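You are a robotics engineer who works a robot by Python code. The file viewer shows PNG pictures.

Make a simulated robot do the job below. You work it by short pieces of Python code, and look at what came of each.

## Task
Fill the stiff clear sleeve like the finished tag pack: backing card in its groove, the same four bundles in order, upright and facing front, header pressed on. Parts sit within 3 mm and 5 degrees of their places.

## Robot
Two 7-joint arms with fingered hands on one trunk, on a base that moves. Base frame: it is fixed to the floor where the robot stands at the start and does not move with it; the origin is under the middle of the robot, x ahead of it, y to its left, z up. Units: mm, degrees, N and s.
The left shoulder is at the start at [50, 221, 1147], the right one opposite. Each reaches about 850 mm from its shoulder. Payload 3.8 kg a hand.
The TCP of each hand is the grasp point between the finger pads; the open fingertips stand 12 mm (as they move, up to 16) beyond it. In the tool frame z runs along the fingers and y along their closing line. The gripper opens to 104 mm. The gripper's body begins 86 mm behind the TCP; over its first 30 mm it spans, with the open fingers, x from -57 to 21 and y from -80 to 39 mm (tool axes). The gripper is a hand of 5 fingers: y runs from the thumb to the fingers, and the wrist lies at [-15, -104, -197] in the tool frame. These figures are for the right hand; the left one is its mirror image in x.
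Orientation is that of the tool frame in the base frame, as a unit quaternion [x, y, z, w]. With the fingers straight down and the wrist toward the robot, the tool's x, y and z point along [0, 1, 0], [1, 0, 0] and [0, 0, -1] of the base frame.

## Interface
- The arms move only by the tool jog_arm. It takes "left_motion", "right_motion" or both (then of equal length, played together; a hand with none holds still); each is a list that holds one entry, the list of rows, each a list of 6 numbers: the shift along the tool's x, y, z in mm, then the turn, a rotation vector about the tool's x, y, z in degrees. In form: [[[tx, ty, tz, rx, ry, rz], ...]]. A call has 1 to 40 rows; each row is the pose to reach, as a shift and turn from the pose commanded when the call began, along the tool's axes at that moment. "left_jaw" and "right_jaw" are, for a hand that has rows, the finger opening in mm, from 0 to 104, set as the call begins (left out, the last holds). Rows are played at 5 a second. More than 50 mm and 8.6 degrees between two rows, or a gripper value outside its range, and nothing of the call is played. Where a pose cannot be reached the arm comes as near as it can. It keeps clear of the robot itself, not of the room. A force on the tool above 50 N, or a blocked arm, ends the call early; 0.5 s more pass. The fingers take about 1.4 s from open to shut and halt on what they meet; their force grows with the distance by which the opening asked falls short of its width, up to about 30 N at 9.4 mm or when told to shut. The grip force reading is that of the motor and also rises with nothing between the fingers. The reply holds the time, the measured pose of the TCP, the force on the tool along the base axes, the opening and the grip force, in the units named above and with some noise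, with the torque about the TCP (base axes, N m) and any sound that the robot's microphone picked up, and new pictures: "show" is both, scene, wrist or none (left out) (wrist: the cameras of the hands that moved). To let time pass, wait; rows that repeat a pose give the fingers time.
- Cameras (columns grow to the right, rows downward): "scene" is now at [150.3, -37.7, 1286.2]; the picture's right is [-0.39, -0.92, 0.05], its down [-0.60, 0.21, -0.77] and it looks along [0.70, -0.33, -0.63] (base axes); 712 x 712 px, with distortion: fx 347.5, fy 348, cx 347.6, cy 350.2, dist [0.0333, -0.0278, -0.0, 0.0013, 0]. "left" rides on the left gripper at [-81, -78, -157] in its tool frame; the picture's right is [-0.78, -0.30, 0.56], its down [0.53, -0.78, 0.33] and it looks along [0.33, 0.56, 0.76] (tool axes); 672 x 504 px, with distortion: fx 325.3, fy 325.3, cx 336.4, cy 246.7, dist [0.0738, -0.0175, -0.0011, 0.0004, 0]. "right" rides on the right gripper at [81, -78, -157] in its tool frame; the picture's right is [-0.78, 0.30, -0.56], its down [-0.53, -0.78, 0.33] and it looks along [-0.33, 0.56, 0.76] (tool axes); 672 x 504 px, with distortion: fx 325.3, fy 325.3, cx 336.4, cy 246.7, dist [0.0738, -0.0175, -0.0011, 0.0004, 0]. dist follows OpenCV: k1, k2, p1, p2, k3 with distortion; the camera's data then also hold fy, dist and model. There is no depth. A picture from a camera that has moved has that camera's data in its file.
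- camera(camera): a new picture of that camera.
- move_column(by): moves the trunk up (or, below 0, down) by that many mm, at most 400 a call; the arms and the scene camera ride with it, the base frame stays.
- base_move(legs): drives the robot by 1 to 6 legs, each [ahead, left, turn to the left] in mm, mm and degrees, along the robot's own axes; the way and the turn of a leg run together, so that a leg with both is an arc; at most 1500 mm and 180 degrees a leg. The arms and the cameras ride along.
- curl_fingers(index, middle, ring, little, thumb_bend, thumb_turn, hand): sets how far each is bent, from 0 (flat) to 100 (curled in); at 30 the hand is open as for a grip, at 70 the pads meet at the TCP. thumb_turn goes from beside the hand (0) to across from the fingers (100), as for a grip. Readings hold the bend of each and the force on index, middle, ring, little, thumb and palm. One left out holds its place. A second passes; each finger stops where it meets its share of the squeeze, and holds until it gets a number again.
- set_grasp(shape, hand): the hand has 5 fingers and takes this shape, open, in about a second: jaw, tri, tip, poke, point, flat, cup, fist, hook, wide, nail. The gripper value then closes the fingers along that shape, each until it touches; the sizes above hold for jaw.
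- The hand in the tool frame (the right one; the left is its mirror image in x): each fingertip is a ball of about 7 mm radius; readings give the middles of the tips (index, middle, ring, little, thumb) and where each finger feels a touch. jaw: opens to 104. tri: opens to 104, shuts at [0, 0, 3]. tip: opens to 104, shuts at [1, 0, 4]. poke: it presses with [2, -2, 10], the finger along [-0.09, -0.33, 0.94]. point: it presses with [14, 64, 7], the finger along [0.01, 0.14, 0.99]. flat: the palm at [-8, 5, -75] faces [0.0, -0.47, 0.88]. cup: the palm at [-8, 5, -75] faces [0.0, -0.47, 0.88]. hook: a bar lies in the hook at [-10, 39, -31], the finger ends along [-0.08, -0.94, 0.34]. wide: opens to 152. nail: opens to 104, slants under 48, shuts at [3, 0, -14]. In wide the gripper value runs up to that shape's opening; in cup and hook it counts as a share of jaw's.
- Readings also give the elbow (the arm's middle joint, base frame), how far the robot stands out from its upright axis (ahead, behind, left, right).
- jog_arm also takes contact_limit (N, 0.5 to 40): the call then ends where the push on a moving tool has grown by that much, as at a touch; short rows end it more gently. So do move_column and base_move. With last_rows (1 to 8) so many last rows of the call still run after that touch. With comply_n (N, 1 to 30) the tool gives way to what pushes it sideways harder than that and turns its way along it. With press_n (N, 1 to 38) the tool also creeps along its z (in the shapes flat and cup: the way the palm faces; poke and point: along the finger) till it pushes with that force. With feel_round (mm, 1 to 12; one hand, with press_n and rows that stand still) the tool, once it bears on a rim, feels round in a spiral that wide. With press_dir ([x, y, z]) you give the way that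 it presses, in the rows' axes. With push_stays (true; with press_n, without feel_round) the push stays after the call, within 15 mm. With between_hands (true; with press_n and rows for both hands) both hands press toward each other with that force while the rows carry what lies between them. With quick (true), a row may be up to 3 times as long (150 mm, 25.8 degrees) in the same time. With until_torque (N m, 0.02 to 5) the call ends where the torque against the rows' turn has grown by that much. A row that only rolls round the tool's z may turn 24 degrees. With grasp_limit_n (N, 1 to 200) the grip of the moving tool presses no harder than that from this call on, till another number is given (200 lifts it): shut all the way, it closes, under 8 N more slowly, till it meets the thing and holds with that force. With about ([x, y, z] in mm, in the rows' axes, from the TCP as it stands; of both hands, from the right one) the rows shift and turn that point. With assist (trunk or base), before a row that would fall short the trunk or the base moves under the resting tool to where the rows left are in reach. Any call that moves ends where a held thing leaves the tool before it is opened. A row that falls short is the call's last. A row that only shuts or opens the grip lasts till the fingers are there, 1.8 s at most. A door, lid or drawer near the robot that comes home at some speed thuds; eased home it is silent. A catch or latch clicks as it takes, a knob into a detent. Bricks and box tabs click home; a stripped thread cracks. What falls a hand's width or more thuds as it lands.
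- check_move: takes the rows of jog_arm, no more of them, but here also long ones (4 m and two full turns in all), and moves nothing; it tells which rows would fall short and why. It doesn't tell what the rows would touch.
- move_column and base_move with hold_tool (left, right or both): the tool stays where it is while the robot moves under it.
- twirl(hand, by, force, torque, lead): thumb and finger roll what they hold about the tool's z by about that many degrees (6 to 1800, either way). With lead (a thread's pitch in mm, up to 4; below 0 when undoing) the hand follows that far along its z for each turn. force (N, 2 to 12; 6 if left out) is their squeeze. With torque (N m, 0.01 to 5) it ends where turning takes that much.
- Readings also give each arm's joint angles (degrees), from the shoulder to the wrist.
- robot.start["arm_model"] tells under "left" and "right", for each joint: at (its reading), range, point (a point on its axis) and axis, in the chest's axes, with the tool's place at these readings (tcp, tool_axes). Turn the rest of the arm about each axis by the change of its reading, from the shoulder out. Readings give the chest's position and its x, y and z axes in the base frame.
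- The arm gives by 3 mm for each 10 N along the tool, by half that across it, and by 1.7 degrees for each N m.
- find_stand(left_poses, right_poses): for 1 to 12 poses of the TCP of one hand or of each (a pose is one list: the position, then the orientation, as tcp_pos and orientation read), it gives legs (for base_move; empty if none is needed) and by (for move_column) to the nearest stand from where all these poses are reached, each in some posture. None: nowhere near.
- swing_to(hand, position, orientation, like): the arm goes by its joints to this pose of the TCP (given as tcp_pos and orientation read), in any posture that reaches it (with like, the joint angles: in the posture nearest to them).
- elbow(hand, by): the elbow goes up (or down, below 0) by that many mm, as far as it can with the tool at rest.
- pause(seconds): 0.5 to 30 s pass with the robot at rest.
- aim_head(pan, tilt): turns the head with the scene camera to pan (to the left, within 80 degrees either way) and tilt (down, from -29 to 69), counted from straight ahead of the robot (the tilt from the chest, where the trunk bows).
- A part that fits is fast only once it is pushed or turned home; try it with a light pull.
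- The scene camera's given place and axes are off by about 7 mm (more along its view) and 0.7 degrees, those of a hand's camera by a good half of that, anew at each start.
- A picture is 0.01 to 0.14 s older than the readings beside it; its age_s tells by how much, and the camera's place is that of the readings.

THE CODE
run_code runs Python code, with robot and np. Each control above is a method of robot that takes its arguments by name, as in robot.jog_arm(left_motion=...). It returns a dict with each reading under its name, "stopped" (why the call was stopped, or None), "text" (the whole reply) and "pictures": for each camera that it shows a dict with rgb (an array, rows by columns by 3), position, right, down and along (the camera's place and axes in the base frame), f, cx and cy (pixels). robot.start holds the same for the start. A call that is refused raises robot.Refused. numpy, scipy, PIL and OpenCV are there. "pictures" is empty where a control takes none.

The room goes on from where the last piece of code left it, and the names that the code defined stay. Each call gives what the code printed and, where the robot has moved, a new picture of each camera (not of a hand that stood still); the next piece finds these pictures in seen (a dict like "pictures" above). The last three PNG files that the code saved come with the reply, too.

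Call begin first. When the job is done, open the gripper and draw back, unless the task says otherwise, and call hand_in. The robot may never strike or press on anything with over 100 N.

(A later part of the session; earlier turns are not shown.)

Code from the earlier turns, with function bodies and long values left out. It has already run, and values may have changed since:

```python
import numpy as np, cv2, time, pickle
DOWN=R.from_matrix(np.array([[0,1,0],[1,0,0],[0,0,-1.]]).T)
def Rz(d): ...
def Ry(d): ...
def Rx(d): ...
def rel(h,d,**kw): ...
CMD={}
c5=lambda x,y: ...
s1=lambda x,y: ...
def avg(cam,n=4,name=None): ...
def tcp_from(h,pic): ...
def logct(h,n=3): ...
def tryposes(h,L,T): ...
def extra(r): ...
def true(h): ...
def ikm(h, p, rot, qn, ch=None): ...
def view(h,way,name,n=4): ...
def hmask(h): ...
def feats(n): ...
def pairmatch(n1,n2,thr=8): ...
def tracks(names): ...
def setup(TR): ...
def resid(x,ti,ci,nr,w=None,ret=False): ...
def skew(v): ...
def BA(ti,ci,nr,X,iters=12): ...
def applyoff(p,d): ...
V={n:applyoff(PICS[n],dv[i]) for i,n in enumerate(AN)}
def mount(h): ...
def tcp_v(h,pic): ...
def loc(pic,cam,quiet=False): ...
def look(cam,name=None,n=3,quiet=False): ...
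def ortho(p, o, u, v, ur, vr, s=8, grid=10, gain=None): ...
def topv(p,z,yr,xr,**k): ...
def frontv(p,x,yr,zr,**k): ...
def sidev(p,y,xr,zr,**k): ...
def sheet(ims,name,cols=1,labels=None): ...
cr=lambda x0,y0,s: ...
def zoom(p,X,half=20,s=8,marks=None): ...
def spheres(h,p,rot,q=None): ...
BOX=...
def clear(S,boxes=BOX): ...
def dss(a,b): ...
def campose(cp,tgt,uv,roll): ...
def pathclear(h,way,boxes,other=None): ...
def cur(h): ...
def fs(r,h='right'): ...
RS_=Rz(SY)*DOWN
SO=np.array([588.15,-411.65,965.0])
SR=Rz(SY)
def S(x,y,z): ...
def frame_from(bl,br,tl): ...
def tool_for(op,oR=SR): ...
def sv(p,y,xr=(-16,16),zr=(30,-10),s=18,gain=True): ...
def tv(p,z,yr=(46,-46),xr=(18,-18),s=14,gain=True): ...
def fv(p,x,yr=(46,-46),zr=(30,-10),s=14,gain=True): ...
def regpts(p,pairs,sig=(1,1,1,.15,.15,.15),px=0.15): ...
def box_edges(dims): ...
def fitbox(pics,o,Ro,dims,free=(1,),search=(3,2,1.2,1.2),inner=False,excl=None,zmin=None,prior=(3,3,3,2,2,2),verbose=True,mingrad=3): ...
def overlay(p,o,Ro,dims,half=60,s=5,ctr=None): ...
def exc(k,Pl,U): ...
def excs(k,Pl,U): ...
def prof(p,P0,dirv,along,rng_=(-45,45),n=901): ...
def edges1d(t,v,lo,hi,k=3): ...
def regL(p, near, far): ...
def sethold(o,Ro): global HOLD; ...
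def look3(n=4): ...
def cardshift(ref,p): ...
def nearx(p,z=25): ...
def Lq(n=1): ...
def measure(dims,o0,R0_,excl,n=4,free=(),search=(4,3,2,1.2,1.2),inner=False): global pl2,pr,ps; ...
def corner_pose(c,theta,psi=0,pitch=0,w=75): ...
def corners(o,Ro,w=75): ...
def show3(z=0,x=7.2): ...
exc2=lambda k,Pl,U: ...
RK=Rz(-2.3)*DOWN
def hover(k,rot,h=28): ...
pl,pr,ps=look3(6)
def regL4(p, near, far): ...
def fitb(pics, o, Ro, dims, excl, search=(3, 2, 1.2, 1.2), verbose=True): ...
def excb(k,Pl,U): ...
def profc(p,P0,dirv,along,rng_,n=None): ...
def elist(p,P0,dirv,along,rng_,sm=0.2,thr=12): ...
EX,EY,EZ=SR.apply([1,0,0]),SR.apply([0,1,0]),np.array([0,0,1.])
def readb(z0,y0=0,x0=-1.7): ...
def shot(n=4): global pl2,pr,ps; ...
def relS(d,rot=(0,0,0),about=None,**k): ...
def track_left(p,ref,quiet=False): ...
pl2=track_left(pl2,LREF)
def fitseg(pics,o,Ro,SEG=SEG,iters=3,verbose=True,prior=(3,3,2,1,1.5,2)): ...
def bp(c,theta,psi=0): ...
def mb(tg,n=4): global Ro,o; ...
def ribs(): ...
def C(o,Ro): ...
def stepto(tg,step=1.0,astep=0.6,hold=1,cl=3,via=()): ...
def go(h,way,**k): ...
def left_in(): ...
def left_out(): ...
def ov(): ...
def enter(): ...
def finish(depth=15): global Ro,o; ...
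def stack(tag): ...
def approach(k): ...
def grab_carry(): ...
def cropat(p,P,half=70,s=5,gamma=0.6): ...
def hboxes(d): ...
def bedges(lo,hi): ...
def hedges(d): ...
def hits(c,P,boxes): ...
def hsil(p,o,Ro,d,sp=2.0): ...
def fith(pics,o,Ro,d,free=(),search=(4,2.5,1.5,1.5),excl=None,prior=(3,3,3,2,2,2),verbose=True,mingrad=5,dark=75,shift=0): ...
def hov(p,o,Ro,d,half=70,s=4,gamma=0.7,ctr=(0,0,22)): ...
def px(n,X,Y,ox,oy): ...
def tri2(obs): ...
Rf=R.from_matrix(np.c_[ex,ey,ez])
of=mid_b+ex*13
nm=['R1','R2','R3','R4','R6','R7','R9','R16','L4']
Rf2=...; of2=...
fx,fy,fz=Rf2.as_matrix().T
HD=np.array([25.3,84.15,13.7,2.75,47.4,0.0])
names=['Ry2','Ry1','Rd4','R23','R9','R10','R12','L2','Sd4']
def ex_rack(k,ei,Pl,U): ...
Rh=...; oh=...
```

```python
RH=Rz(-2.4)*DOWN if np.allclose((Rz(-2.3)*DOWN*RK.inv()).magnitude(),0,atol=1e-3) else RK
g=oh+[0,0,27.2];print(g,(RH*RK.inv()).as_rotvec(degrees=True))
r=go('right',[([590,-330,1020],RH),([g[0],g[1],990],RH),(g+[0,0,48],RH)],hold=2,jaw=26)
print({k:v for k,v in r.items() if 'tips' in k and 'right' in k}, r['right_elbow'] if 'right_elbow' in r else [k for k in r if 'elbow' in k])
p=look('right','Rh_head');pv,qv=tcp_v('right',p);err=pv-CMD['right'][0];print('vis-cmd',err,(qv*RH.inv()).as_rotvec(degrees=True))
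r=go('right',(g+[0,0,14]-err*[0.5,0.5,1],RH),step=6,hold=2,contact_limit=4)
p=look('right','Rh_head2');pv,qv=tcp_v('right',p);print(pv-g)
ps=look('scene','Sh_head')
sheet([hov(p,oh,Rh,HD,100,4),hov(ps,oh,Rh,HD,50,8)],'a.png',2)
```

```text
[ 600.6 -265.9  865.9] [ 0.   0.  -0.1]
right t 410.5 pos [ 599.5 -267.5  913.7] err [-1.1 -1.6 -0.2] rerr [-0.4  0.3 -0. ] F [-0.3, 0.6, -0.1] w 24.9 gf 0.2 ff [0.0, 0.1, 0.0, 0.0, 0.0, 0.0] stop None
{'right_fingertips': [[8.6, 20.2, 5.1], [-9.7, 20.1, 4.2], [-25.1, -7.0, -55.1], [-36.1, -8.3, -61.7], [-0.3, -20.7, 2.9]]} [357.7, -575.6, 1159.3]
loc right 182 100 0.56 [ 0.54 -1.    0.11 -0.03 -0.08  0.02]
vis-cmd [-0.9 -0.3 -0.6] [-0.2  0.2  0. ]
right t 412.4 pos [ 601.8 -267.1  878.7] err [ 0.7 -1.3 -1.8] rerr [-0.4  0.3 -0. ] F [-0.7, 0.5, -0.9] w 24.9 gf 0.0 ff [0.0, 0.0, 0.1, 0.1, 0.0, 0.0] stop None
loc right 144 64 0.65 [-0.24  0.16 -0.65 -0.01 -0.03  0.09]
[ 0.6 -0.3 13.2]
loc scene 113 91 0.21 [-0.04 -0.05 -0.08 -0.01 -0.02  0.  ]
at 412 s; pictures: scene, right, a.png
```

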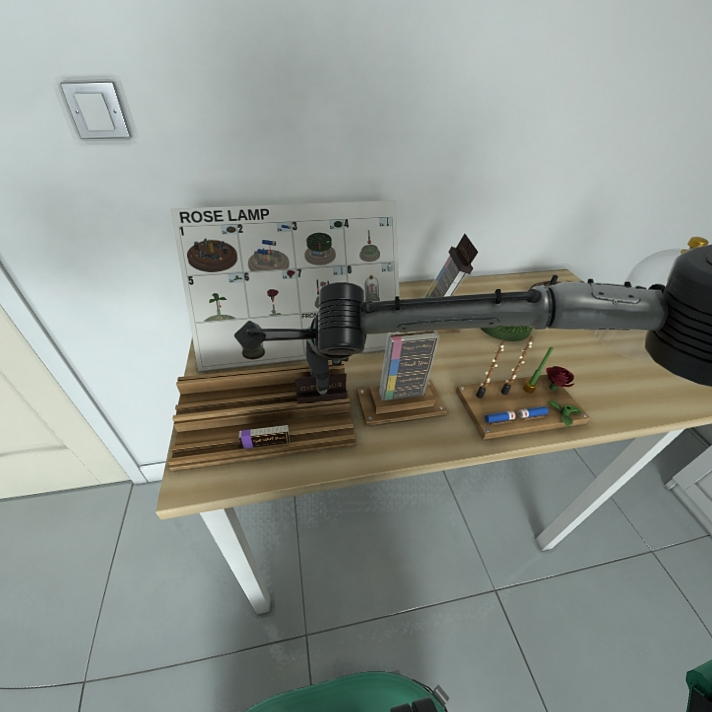

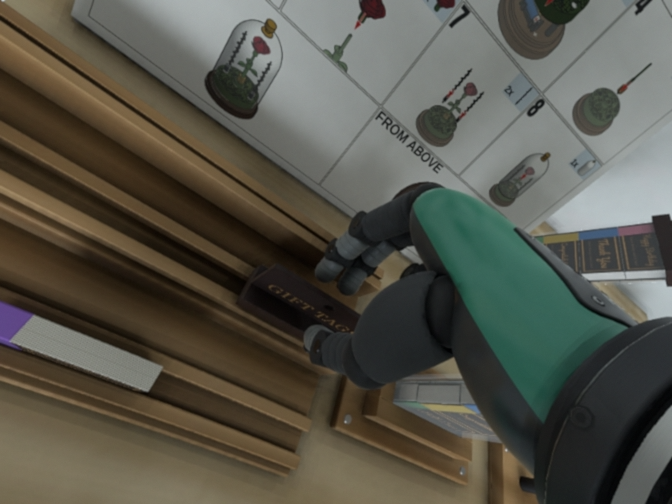

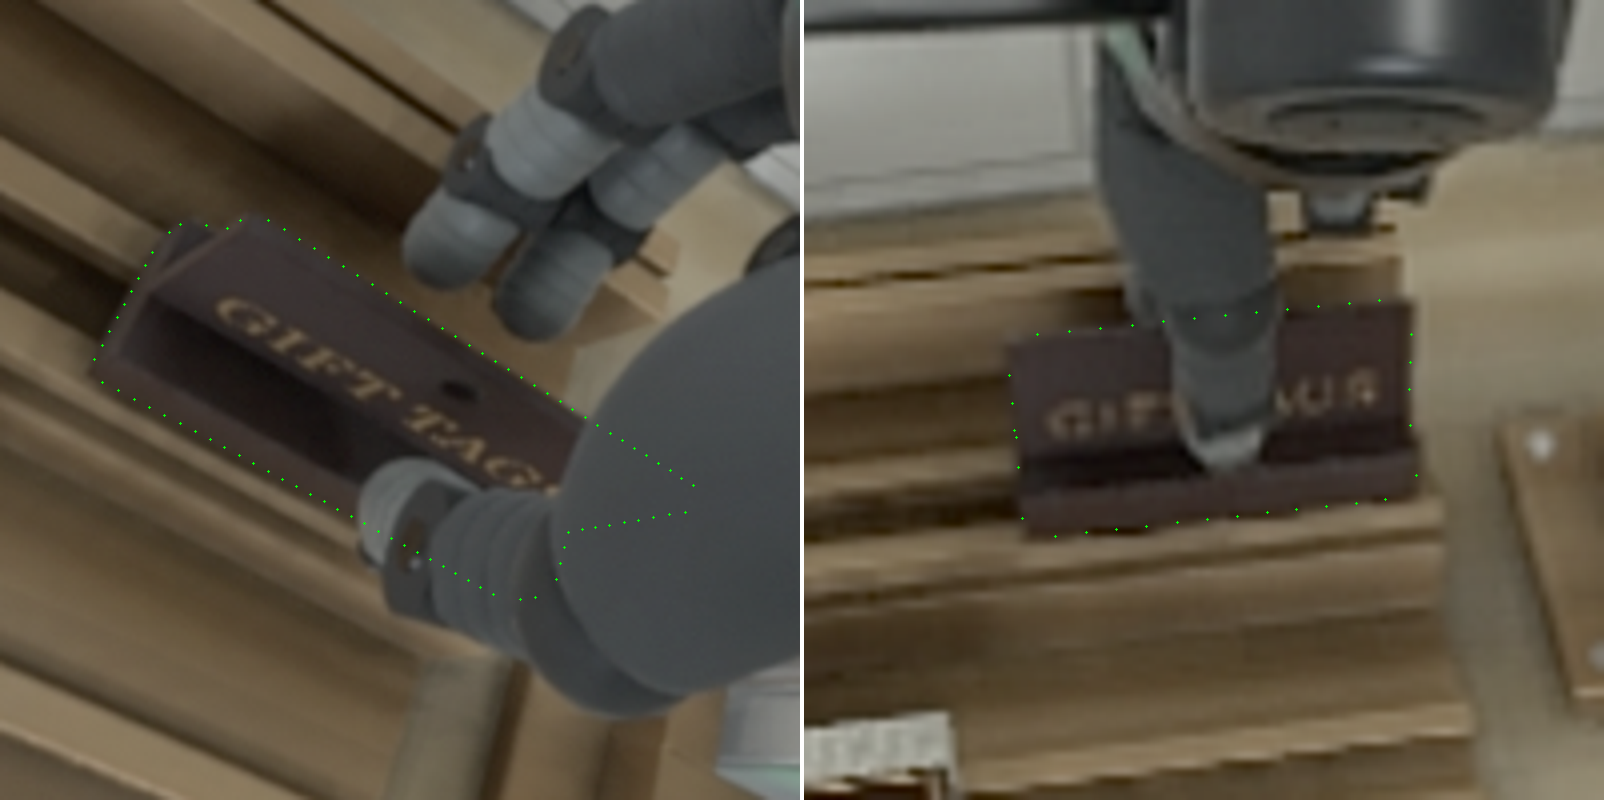

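```python
r=go('right',(CMD['right'][0]+[-0.4,0,0],None),hold=3,jaw=14,check=False,quiet=True);fs(r)
r=rel('right',[0,0,-12.7],step=2.5,hold=2,contact_limit=3);fs(r)
p=look('right','Rg_head');pv,qv=tcp_v('right',p);print(pv-g)
r=go('right',(CMD['right'][0],None),hold=10,jaw=0,check=False,grasp_limit_n=14);fs(r)
r=robot.pause(seconds=1.5);fs(r)
p=look('right','Rg_head2');ps=look('scene','Sg_head')
sheet([hov(p,oh,Rh,HD,100,4),hov(ps,oh,Rh,HD,50,8)],'a.png',2)
```

```text
w 15.8 gf 0.0 ff [0.0, 0.1, 0.0, 0.0, 0.0, 0.1] tips [[8.8, 14.3, 3.9], [-9.3, 14.2, 4.3]] [0.1, -14.7, 3.4] touch None meanF [-0.03, 0.17, 0.05]
right t 415.8 pos [ 599.9 -265.7  867.9] err [-0.8  0.1  0.1] rerr [-0.4  0.3 -0. ] F [0.1, -0.5, 0.6] w 15.7 gf 0.2 ff [0.0, 0.0, 0.1, 0.1, 0.1, 0.0] stop None
w 15.7 gf 0.2 ff [0.0, 0.0, 0.1, 0.1, 0.1, 0.0] tips [[8.8, 14.3, 3.9], [-9.3, 14.2, 4.3]] [0.1, -14.7, 3.4] touch None meanF [-0.15, -0.13, 0.12]
loc right 129 65 0.59 [-0.13 -0.15  1.2   0.   -0.02  0.01]
[-0.3  0.4  1.6]
right t 418.6 pos [ 600.  -265.7  868.2] err [-0.7  0.1  0.4] rerr [-0.4  0.3 -0. ] F [-0.3, -0.8, -0.5] w 0.0 gf 14.1 ff [6.3, 6.4, 0.1, 0.0, 12.7, 0.1] stop None
w 0.0 gf 14.1 ff [6.3, 6.4, 0.1, 0.0, 12.7, 0.1] tips [[8.9, 5.0, 4.1], [-8.1, 3.6, 4.2]] [0.3, -8.1, 1.2] touch [[9.5, -0.2, 3.0], [-8.4, 0.4, 3.5], None, None, [0.1, -3.6, 3.9]] meanF [-0.04, -0.03, 0.11]
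w 0.0 gf 14.2 ff [6.3, 6.4, 0.0, 0.0, 12.6, 0.1] tips [[8.9, 5.0, 4.1], [-8.1, 3.6, 4.2]] [0.3, -8.1, 1.2] touch [[10.0, 0.1, 3.0], [-7.6, -0.5, 3.2], None, None, [0.1, -2.7, 3.4]] meanF [0.03, -0.47, 0.24]
loc right 124 59 0.61 [-0.21  0.06  0.78 -0.02 -0.09 -0.02]
loc scene 115 99 0.23 [ 0.09 -0.16  0.11 -0.01 -0.04 -0.01]
at 420 s; pictures: scene, right, a.png
```

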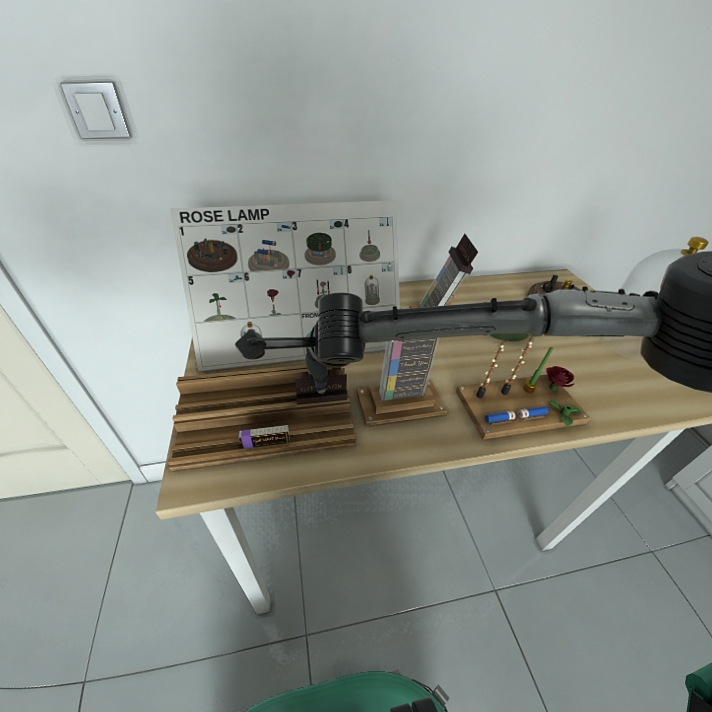

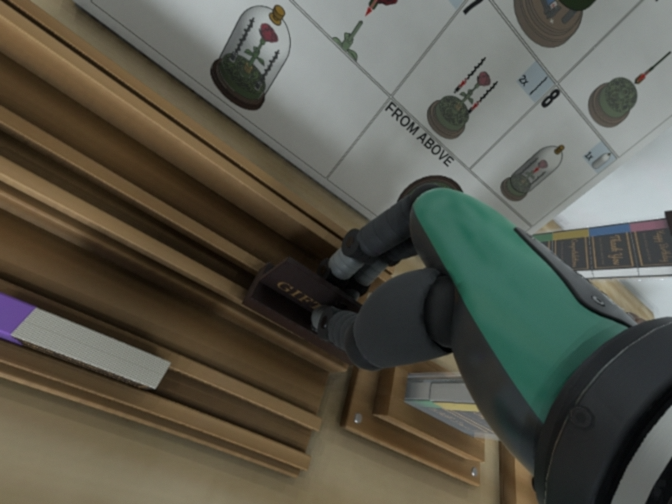

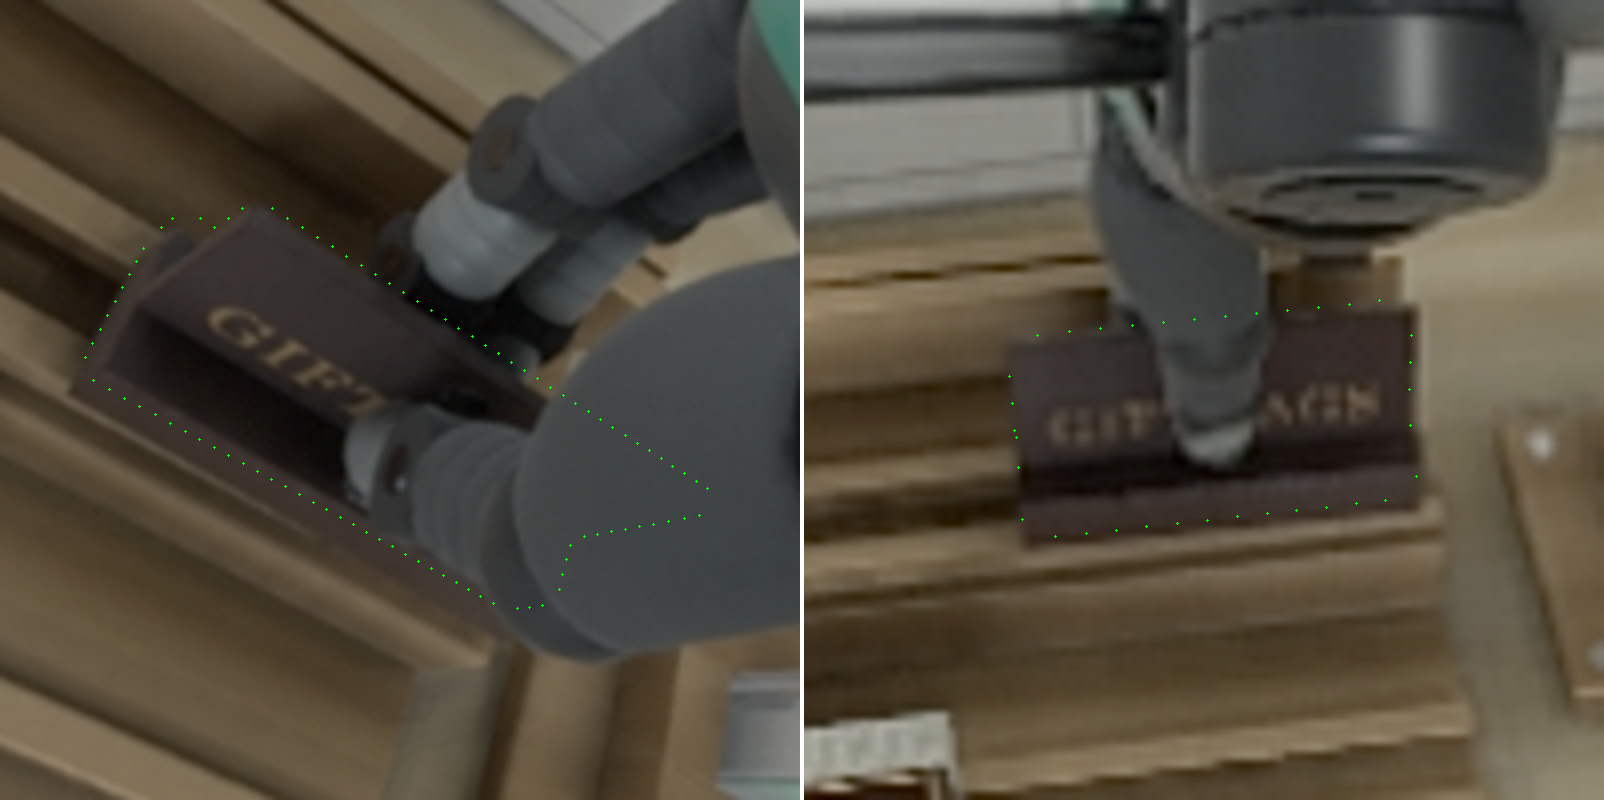

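```python
r=rel('right',[0,0,24],step=4,hold=1);fs(r)
assert not r['stopped']
p0=CMD['right'][0]
r=go('right',[([p0[0],p0[1],1030],RH),([589,-411.5,1030],RS_),([589.5,-411.5,1012],RS_)],step=20,hold=1);fs(r)
assert not r['stopped']
r=left_in();fs(r)
r=robot.pause(seconds=3);fs(r)
shot()
o,Ro=S(-1,0,18),SR
sheet([hov(p,o,Ro,HD,hf,s_) for p,hf,s_ in((pl2,150,2),(pr,75,4),(ps,37,8))],'c.png',3)
```

```text
right t 421.9 pos [ 600.8 -266.7  892.5] err [ 0.1 -0.9  0.7] rerr [-0.4  0.3 -0. ] F [-0.3, 0.2, -0.4] w 0.0 gf 14.1 ff [6.6, 6.5, 0.0, 0.0, 13.1, 0.0] stop None
w 0.0 gf 14.1 ff [6.6, 6.5, 0.0, 0.0, 13.1, 0.0] tips [[10.5, 5.2, 4.2], [-8.1, 3.6, 4.2]] [1.2, -8.1, 2.5] touch [[9.4, 0.4, 3.4], [-7.5, 0.0, 3.9], None, None, [1.2, -3.4, 2.8]] meanF None
right t 425.8 pos [ 588.4 -413.  1013.1] err [-1.1 -1.5  1.1] rerr [-0.2  0.  -0.1] F [0.2, -0.5, -0.2] w 0.0 gf 14.0 ff [6.5, 6.6, 0.1, 0.0, 13.1, 0.1] stop None
w 0.0 gf 14.0 ff [6.5, 6.6, 0.1, 0.0, 13.1, 0.1] tips [[10.5, 5.2, 4.2], [-7.5, 5.2, 3.6]] [1.2, -8.1, 2.5] touch [[10.0, -0.1, 2.8], [-7.6, -0.1, 4.2], None, None, [1.2, -2.6, 3.2]] meanF None
(58, 54, np.float64(0.0), 22)
left t 430.7 pos [ 475.  -440.   973.8] err [-0.6  0.5 -0.6] rerr [ 0.4 -0.2 -0.4] F [1.0, 0.6, -0.1] w 0.2 gf 0.0 ff [0.1, 0.0, 0.0, 0.0, 0.1, 0.0] stop None
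w 0.0 gf 14.5 ff [6.2, 6.2, 0.0, 0.0, 12.3, 0.0] tips [[10.5, 5.2, 4.2], [-8.0, 4.0, 3.9]] [1.2, -8.1, 2.5] touch [[10.3, 0.4, 4.1], [-8.7, -1.2, 3.1], None, None, [1.3, -2.7, 2.5]] meanF [0.14, 0.22, -0.2]
w 0.0 gf 14.3 ff [6.4, 6.0, 0.0, 0.1, 12.4, 0.0] tips [[9.3, 4.9, 4.3], [-9.1, 3.8, 4.0]] [1.2, -8.1, 2.5] touch [[8.7, -0.5, 4.0], [-7.7, -0.8, 3.1], None, None, [-0.5, -2.6, 3.3]] meanF [-0.14, -0.05, -0.09]
left shift [-1.03, -0.47, 0.12] [0.2, -0.11, 0.18] 142
at 434 s; pictures: scene, right, left, c.png
```

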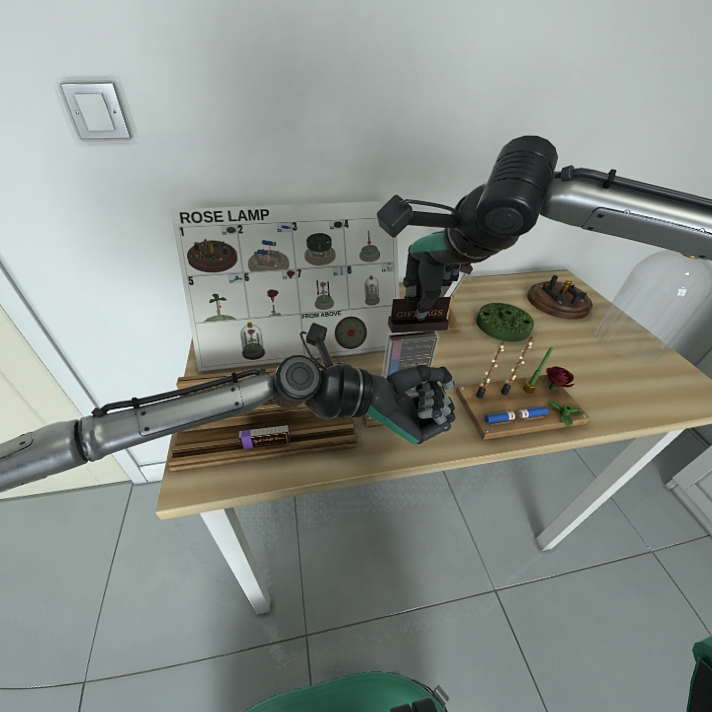

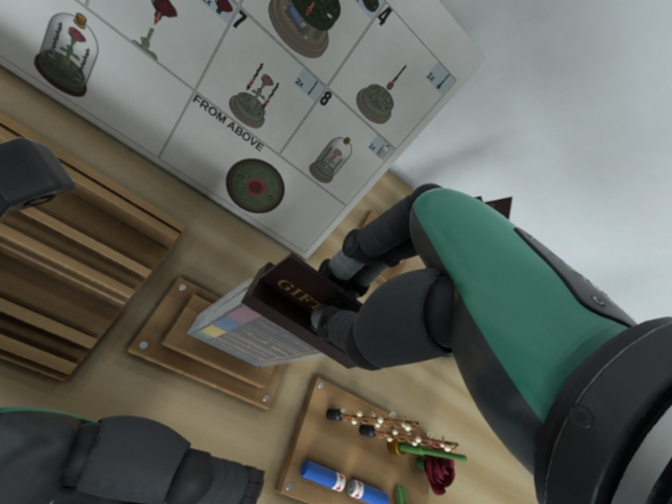

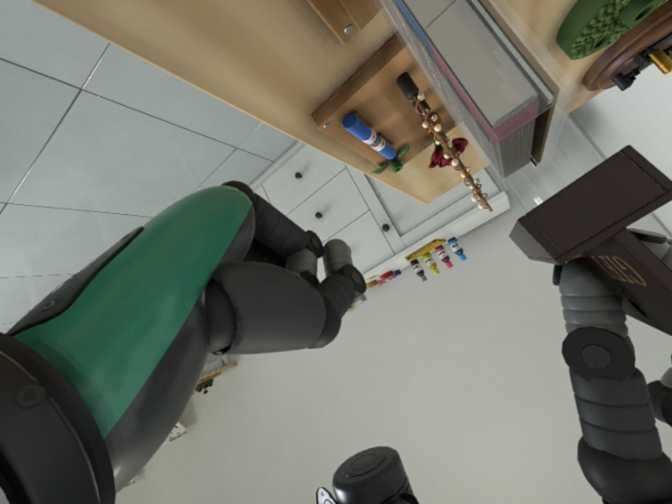

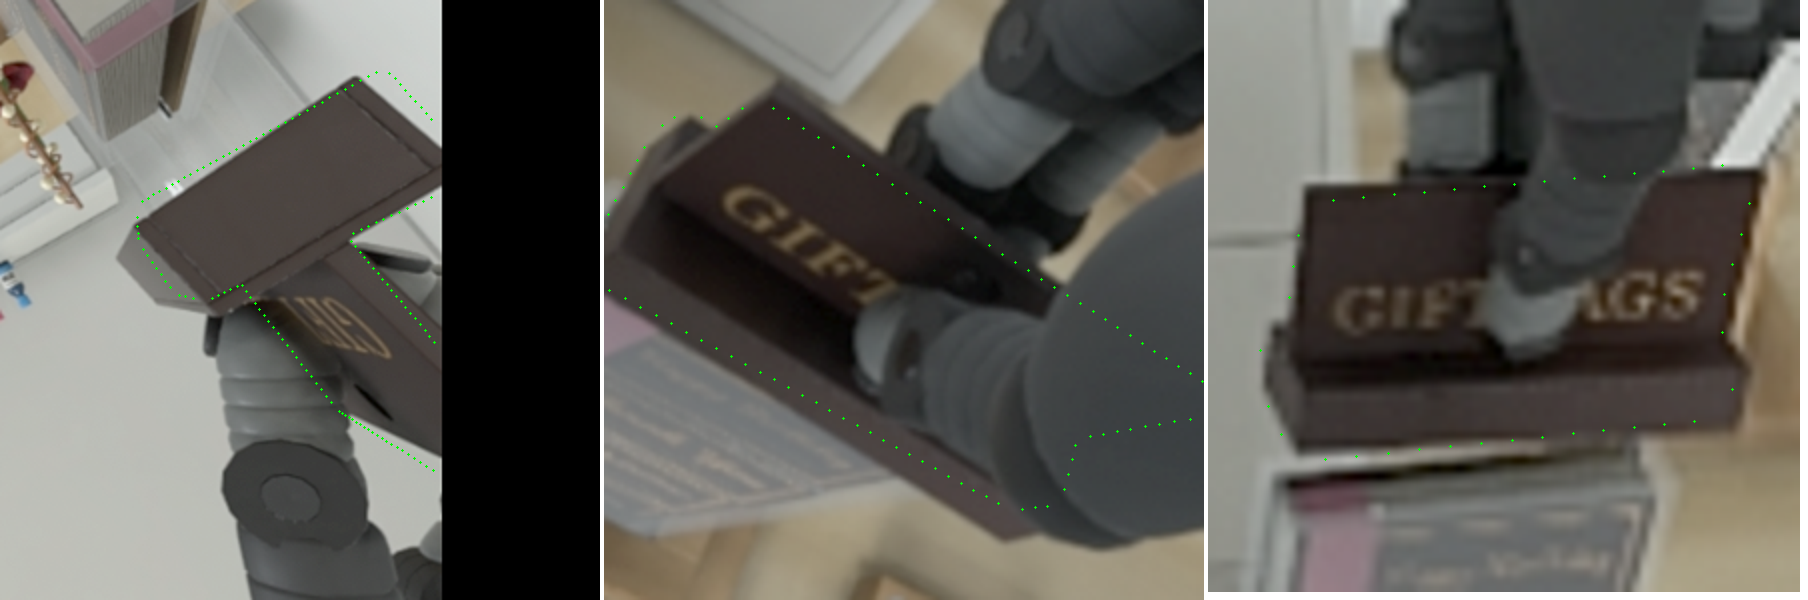

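```python
def ex_held(k,ei,Pl,U):
    if k==0: return (Pl[2]>13 and Pl[1]<30 and ei not in (19,17)) or Pl[2]>30
    if k==1: return Pl[1]<15 and Pl[2]>5 or Pl[1]<-25
    return Pl[2]>40 and abs(Pl[1])<35
o,Ro=S(-3,0,19),SR*Rz(-2.5)*Ry(4)
o,Ro,_=fith([pl2,pr,ps],o,Ro,HD,excl=ex_held,search=(9,5,3,2,1.5),verbose=2,dark=90,prior=(4,4,4,3,4,4))
o,Ro,d2=fith([pl2,pr,ps],o,Ro,HD,free=(0,1,2,3),excl=ex_held,search=(1.5,1.5),verbose=2,dark=90,prior=(4,4,4,3,4,4))
sheet([hov(p,o,Ro,d2,hf,s_) for p,hf,s_ in((pl2,150,2),(pr,100,3),(ps,37,8))],'c.png',3)
hx,hy,hz=Ro.as_matrix().T
pg=dict(pl2);pg['rgb']=np.clip(pl2['rgb'].astype(float)*2.8,0,255).astype(np.uint8)
ortho(pg,o+hy*d2[1]/2,hx,hz,(-18,18),(22,-6),s=30,grid=2).save('a.png')
print(elist(pl2,o+hy*d2[1]/2,hx,[hz*z for z in np.arange(1,9,.25)],(-15,15),sm=0.08,thr=15))
print(elist(pl2,o+hy*d2[1]/2,hz,[hx*z for z in np.arange(-8,8,.25)],(-2,16),sm=0.08,thr=15))
```

```text
hfit: S [-4.65, -0.22, 17.74] world [583.5, -411.8, 982.74] rot(S) [1.29, 6.88, -2.56] dims [25.3, 84.15, 13.7, 2.75, 47.4, 0.0]
    [(0, 2, 50, -0.08), (0, 3, 18, -1.3), (0, 4, 7, -0.06), (0, 5, 1, -0.46), (0, 8, 1, -0.86), (0, 11, 27, 0.06), (0, 23, 12, -0.85), (1, 2, 18, -0.21), (1, 4, 40, 0.04), (1, 7, 2, -0.12), (1, 11, 6, -0.04), (1, 19, 7, -0.33), (1, 23, 9, 0.11), (2, 1, 1, -0.42), (2, 2, 4, 0.18), (2, 4, 23, 0.51), (2, 7, 1, -0.55), (2, 8, 2, -0.24), (2, 11, 3, -0.08), (2, 19, 4, -0.46), (2, 20, 10, -0.37), (2, 23, 8, 0.05)] []
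hfit: S [-4.58, -0.45, 17.64] world [583.56, -412.03, 982.64] rot(S) [1.4, 6.79, -2.47] dims [25.25, 84.68, 13.95, 3.1, 47.4, 0.0]
    [(0, 2, 50, -0.03), (0, 3, 19, -0.01), (0, 4, 8, 0.04), (0, 5, 1, -0.05), (0, 11, 27, -0.0), (0, 23, 11, 0.04), (1, 2, 18, -0.15), (1, 4, 40, -0.04), (1, 7, 2, 0.07), (1, 11, 6, 0.03), (1, 19, 7, -0.16), (1, 23, 10, 0.14), (2, 1, 1, -0.11), (2, 2, 4, 0.2), (2, 4, 24, 0.56), (2, 7, 1, -0.42), (2, 8, 2, 0.04), (2, 11, 2, -0.13), (2, 19, 4, -0.45), (2, 20, 10, -0.0), (2, 23, 8, 0.05)] []
[(-14.85, -15), (-14.7, -15), (-12.75, -156), (-10.85, 26), (10.45, 20), (10.75, -91), (11.1, 58), (12.6, 632), (14.2, -59), (14.45, -49), (14.7, -49), (14.85, -48)]
[(0.0, -452), (0.55, 15), (12.05, -66), (12.45, 58), (13.95, 171)]
at 434 s; pictures: c.png, a.png
```

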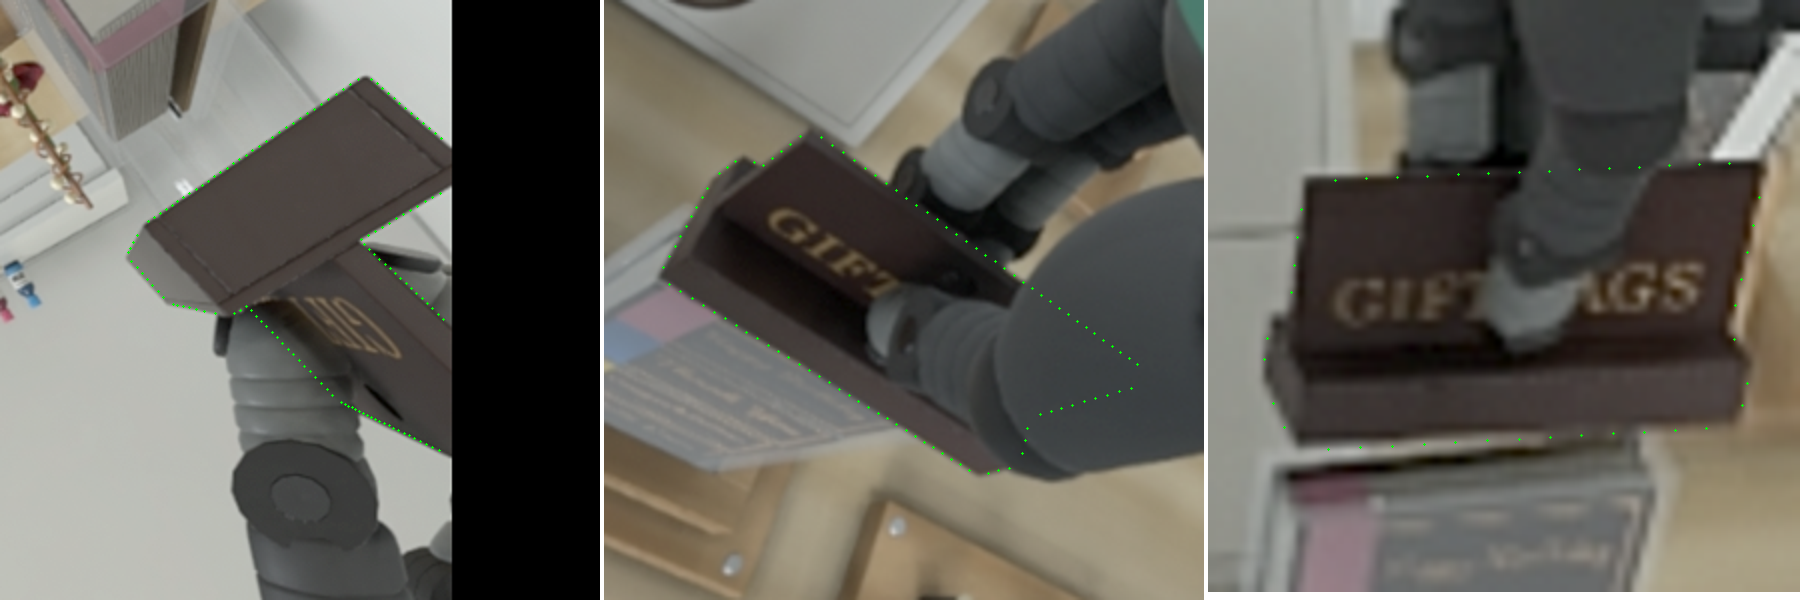

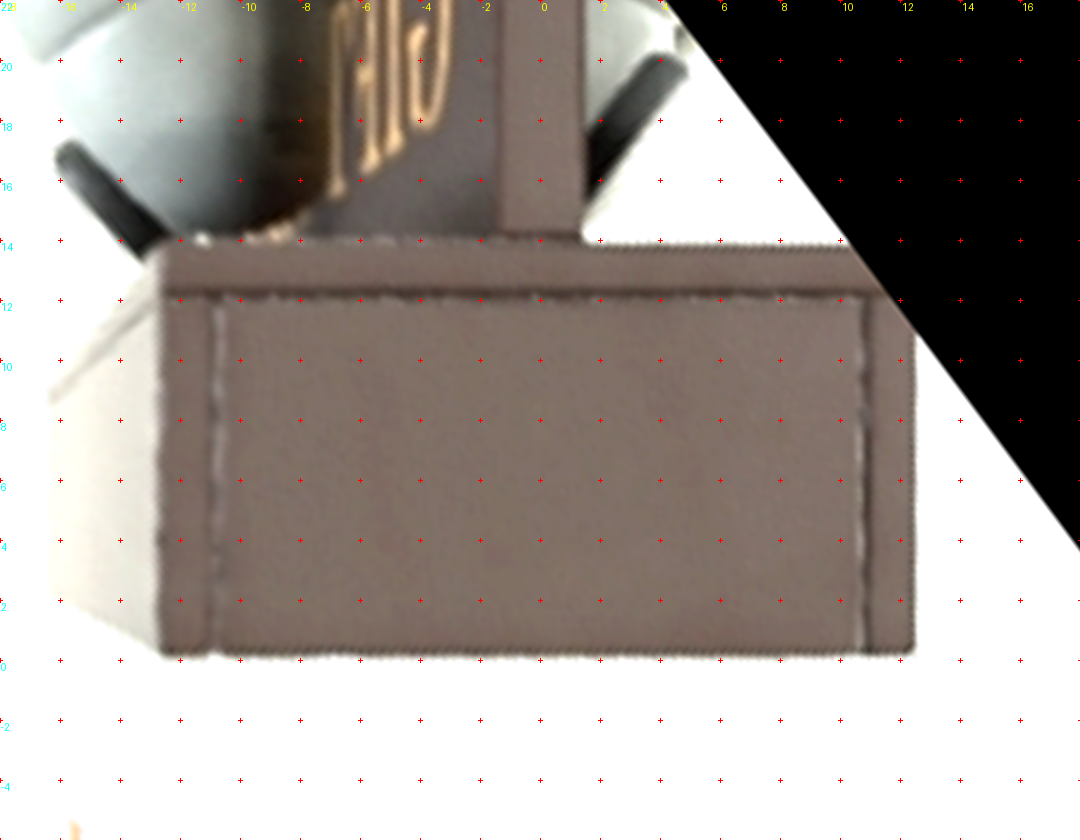

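```python
HD=np.array([25.3,84.6,13.95,3.1,47.6,0.0])
def HC(o,Ro):
    P={n:SR.inv().apply(o+Ro.apply([sx*10.85,sy*40.5,0])-SO) for n,sx,sy in(('BL',1,1),('FL',-1,1),('BR',1,-1),('FR',-1,-1))}
    print('   ',{k:np.round(v,2).tolist() for k,v in P.items()},'zxy',np.round((SR.inv()*Ro).as_euler('ZXY',degrees=True),2).tolist());return P
def mh(tg,search=(8,4,2.5,1.5,1.5),vb=1,n=4):
    global o,Ro
    shot(n);o,Ro,_=fith([pl2,pr,ps],*tg,HD,excl=ex_held,search=search,verbose=vb,dark=90,prior=(4,4,4,3,4,4));return HC(o,Ro)
def hov3(): sheet([hov(p,o,Ro,HD,hf,s_,ctr=c) for p,hf,s_,c in((pl2,150,2,(0,30,5)),(pr,100,3,(0,0,10)),(ps,37,8,(0,0,15)))],'c.png',3)
def slv():
    print(' sleeve x(L)',elist(pl2,S(0,40,0),SR.apply(EX),[EZ*z for z in np.arange(-24,-16,.5)],(-14,14),sm=0.12,thr=14))
for i in range(3):
    r=robot.pause(seconds=2);mh((o,Ro),search=(3,2,1.5));slv()
print(' rim z',elist(pl2,S(0,40,0),EZ,[EX*z for z in np.arange(-7,2,.5)],(-3,3),sm=0.12,thr=8))
sheet([sv(pl2,40,zr=(12,-25),s=20),tv(pr,0,s=8,yr=(50,-30),xr=(25,-25))],'a.png',2)
sheet([tv(V['Rd4'],0,s=12,yr=(50,-50),xr=(18,-18)),tv(V['Sd4'],0,s=12,yr=(50,-50),xr=(18,-18))],'b.png',1)
```

```text
left shift [-1.0, -0.52, 0.1] [0.2, -0.11, 0.18] 140
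hfit: S [-4.56, -0.77, 17.69] world [583.58, -412.35, 982.69] rot(S) [0.98, 6.75, -2.96] dims [25.3, 84.6, 13.95, 3.1, 47.6, 0.0]
    {'BL': [8.33, 39.12, 16.98], 'FL': [-13.19, 40.21, 19.54], 'BR': [4.07, -41.76, 15.84], 'FR': [-17.45, -40.67, 18.4]} zxy [-3.02, 0.8, 6.78]
 sleeve x(L) [(-13.8, 65), (-12.85, -29), (-10.25, -103), (-9.5, 91), (-8.75, 35), (-8.2, -156), (-7.7, 205), (1.6, 16), (3.65, -165), (4.5, 223), (5.55, -261), (6.05, 121), (7.35, 184), (8.05, -32), (10.15, -39)]
loc: few 5
left shift [-1.04, -0.47, 0.1] [0.2, -0.11, 0.19] 142
hfit: S [-4.69, -1.05, 17.67] world [583.45, -412.63, 982.67] rot(S) [1.41, 7.04, -1.62] dims [25.3, 84.6, 13.95, 3.1, 47.6, 0.0]
    {'BL': [7.28, 39.13, 17.26], 'FL': [-14.25, 39.71, 19.92], 'BR': [4.88, -41.81, 15.41], 'FR': [-16.65, -41.24, 18.08]} zxy [-1.7, 1.3, 7.06]
 sleeve x(L) [(-13.8, 61), (-12.85, -28), (-10.3, -101), (-9.5, 88), (-8.75, 34), (-8.25, -154), (-7.7, 201), (1.6, 15), (3.65, -161), (4.5, 220), (5.55, -257), (6.05, 118), (7.3, 181), (8.0, -31), (10.15, -38)]
left shift [-1.02, -0.5, 0.11] [0.2, -0.11, 0.19] 142
hfit: S [-4.63, -1.11, 17.69] world [583.5, -412.68, 982.69] rot(S) [1.37, 7.08, -1.55] dims [25.3, 84.6, 13.95, 3.1, 47.6, 0.0]
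    {'BL': [7.28, 39.09, 17.25], 'FL': [-14.24, 39.64, 19.93], 'BR': [4.98, -41.86, 15.45], 'FR': [-16.54, -41.3, 18.13]} zxy [-1.63, 1.27, 7.1]
 sleeve x(L) [(-13.8, 63), (-12.85, -29), (-10.3, -102), (-9.5, 89), (-8.75, 34), (-8.25, -154), (-7.7, 201), (1.6, 16), (3.65, -165), (4.5, 206), (5.55, -248), (6.05, 120), (7.3, 181), (8.0, -31), (10.15, -39)]
 rim z [(-2.85, 8), (-0.35, 17), (0.2, -73), (1.55, -16), (2.35, -11)]
at 440 s; pictures: scene, a.png, b.png
```

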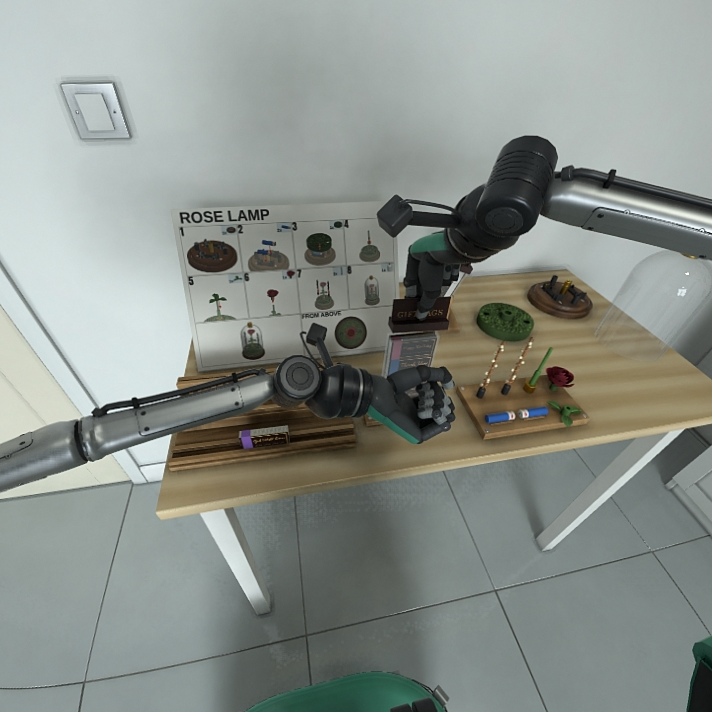

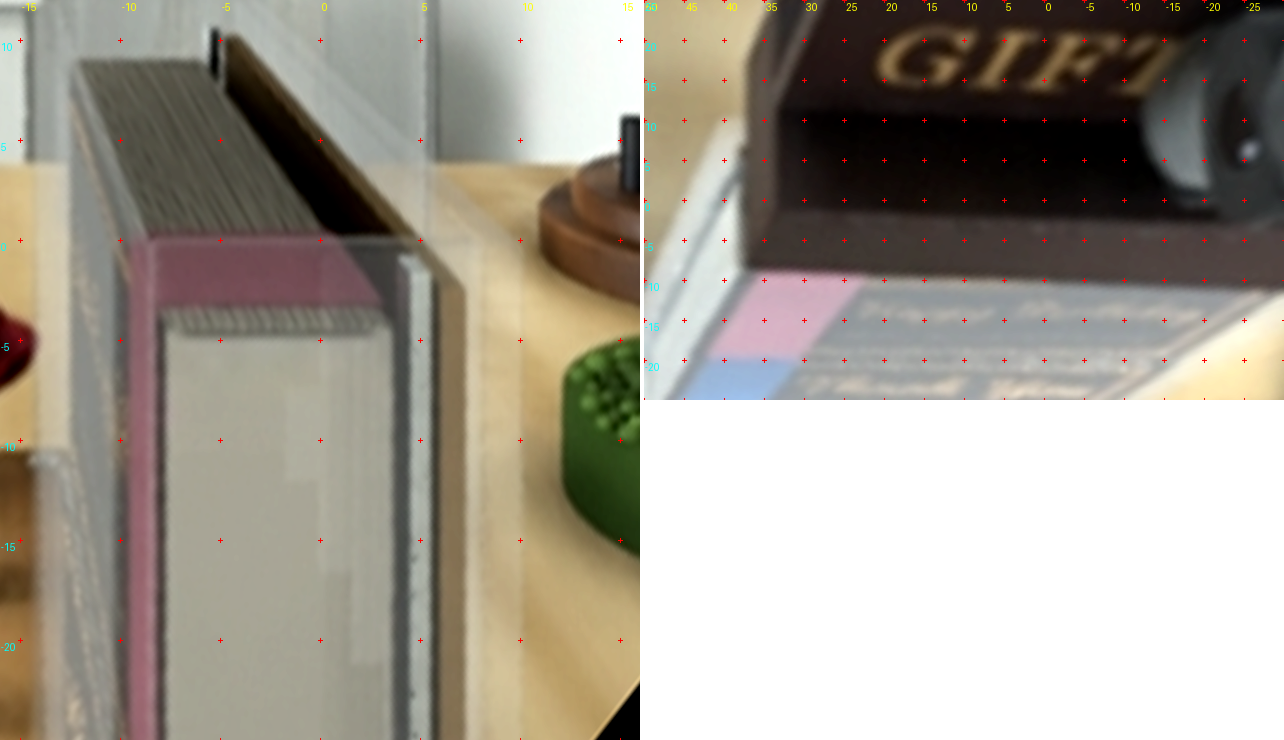

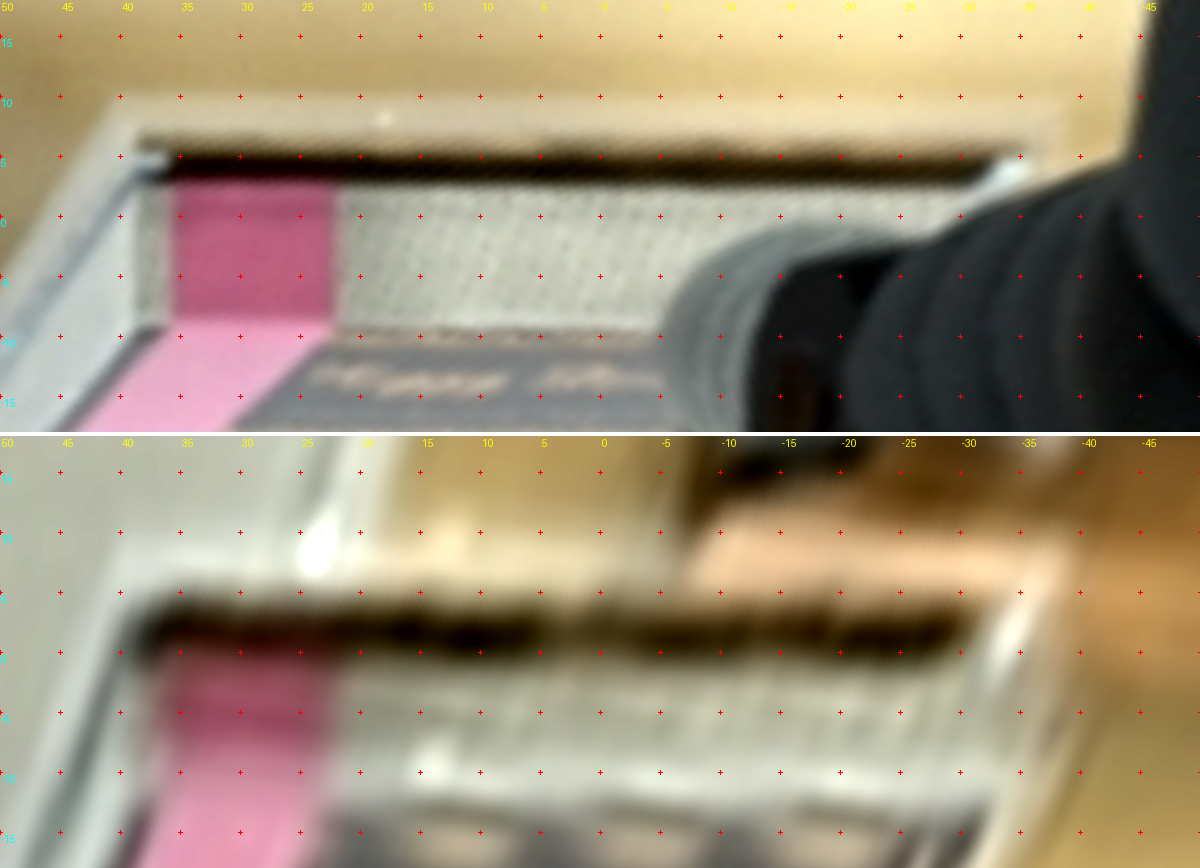

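```python
def hp(c,theta,pitch,psi=0):
    Rr=SR*Rz(psi)*Rx(-theta)*Ry(pitch);return S(*c)-Rr.apply([10.85,40.5,0]),Rr
def sv3(zr=(18,-22)): sheet([sv(pl2,42,xr=(-20,20),zr=zr,s=16),fv(ps,-12.6,yr=(55,-55),zr=(40,-30),s=9)],'a.png',2)
sethold(o,Ro)
tg=hp((12.3,43,4),6,12);print(HC(*tg),pathclear('right',[tool_for(*tg)],BOX,cur('left')))
tg0=(S(0,0,-6),SR);print(pathclear('right',[tool_for(*tg0)],BOX,cur('left')))
r=stepto(tg,step=2,astep=1.0,hold=2);mh(tg);slv();hov3();sv3()
```

```text
{'BL': [12.3, 43.0, 4.0], 'FL': [-8.93, 43.47, 8.49], 'BR': [12.3, -37.56, 12.47], 'FR': [-8.93, -37.08, 16.95]} zxy [0.0, -6.0, 12.0]
{'BL': array([12.3, 43. ,  4. ]), 'FL': array([-8.9, 43.5,  8.5]), 'BR': array([ 12.3, -37.6,  12.5]), 'FR': array([ -8.9, -37.1,  17. ])} (47, 56, np.float64(0.0), 2)
(32, 36, np.float64(0.0), 1)
t 442.1 F [0.5, 0.1, -0.6] w 0.0 ff [6.2, 6.1, 0.0, 0.0, 12.3, 0.0] None
left shift [-0.47, -0.57, 0.22] [0.18, -0.1, 0.17] 142
hfit: S [2.85, 3.61, 10.53] world [591.05, -408.08, 975.53] rot(S) [-5.81, 11.98, -0.53] dims [25.3, 84.6, 13.95, 3.1, 47.6, 0.0]
    {'BL': [13.4, 43.69, 4.18], 'FL': [-7.83, 44.12, 8.67], 'BR': [13.52, -36.89, 12.4], 'FR': [-7.71, -36.46, 16.89]} zxy [0.08, -5.82, 12.0]
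 sleeve x(L) [(-13.3, 75), (-12.6, -28), (-10.25, -99), (-9.4, 86), (-8.75, 32), (-8.2, -152), (-7.65, 202), (3.65, -154), (4.55, 206), (5.55, -243), (6.1, 119), (7.35, 185), (8.0, -31), (10.15, -40)]
at 442 s; pictures: scene, right, c.png, a.png
```

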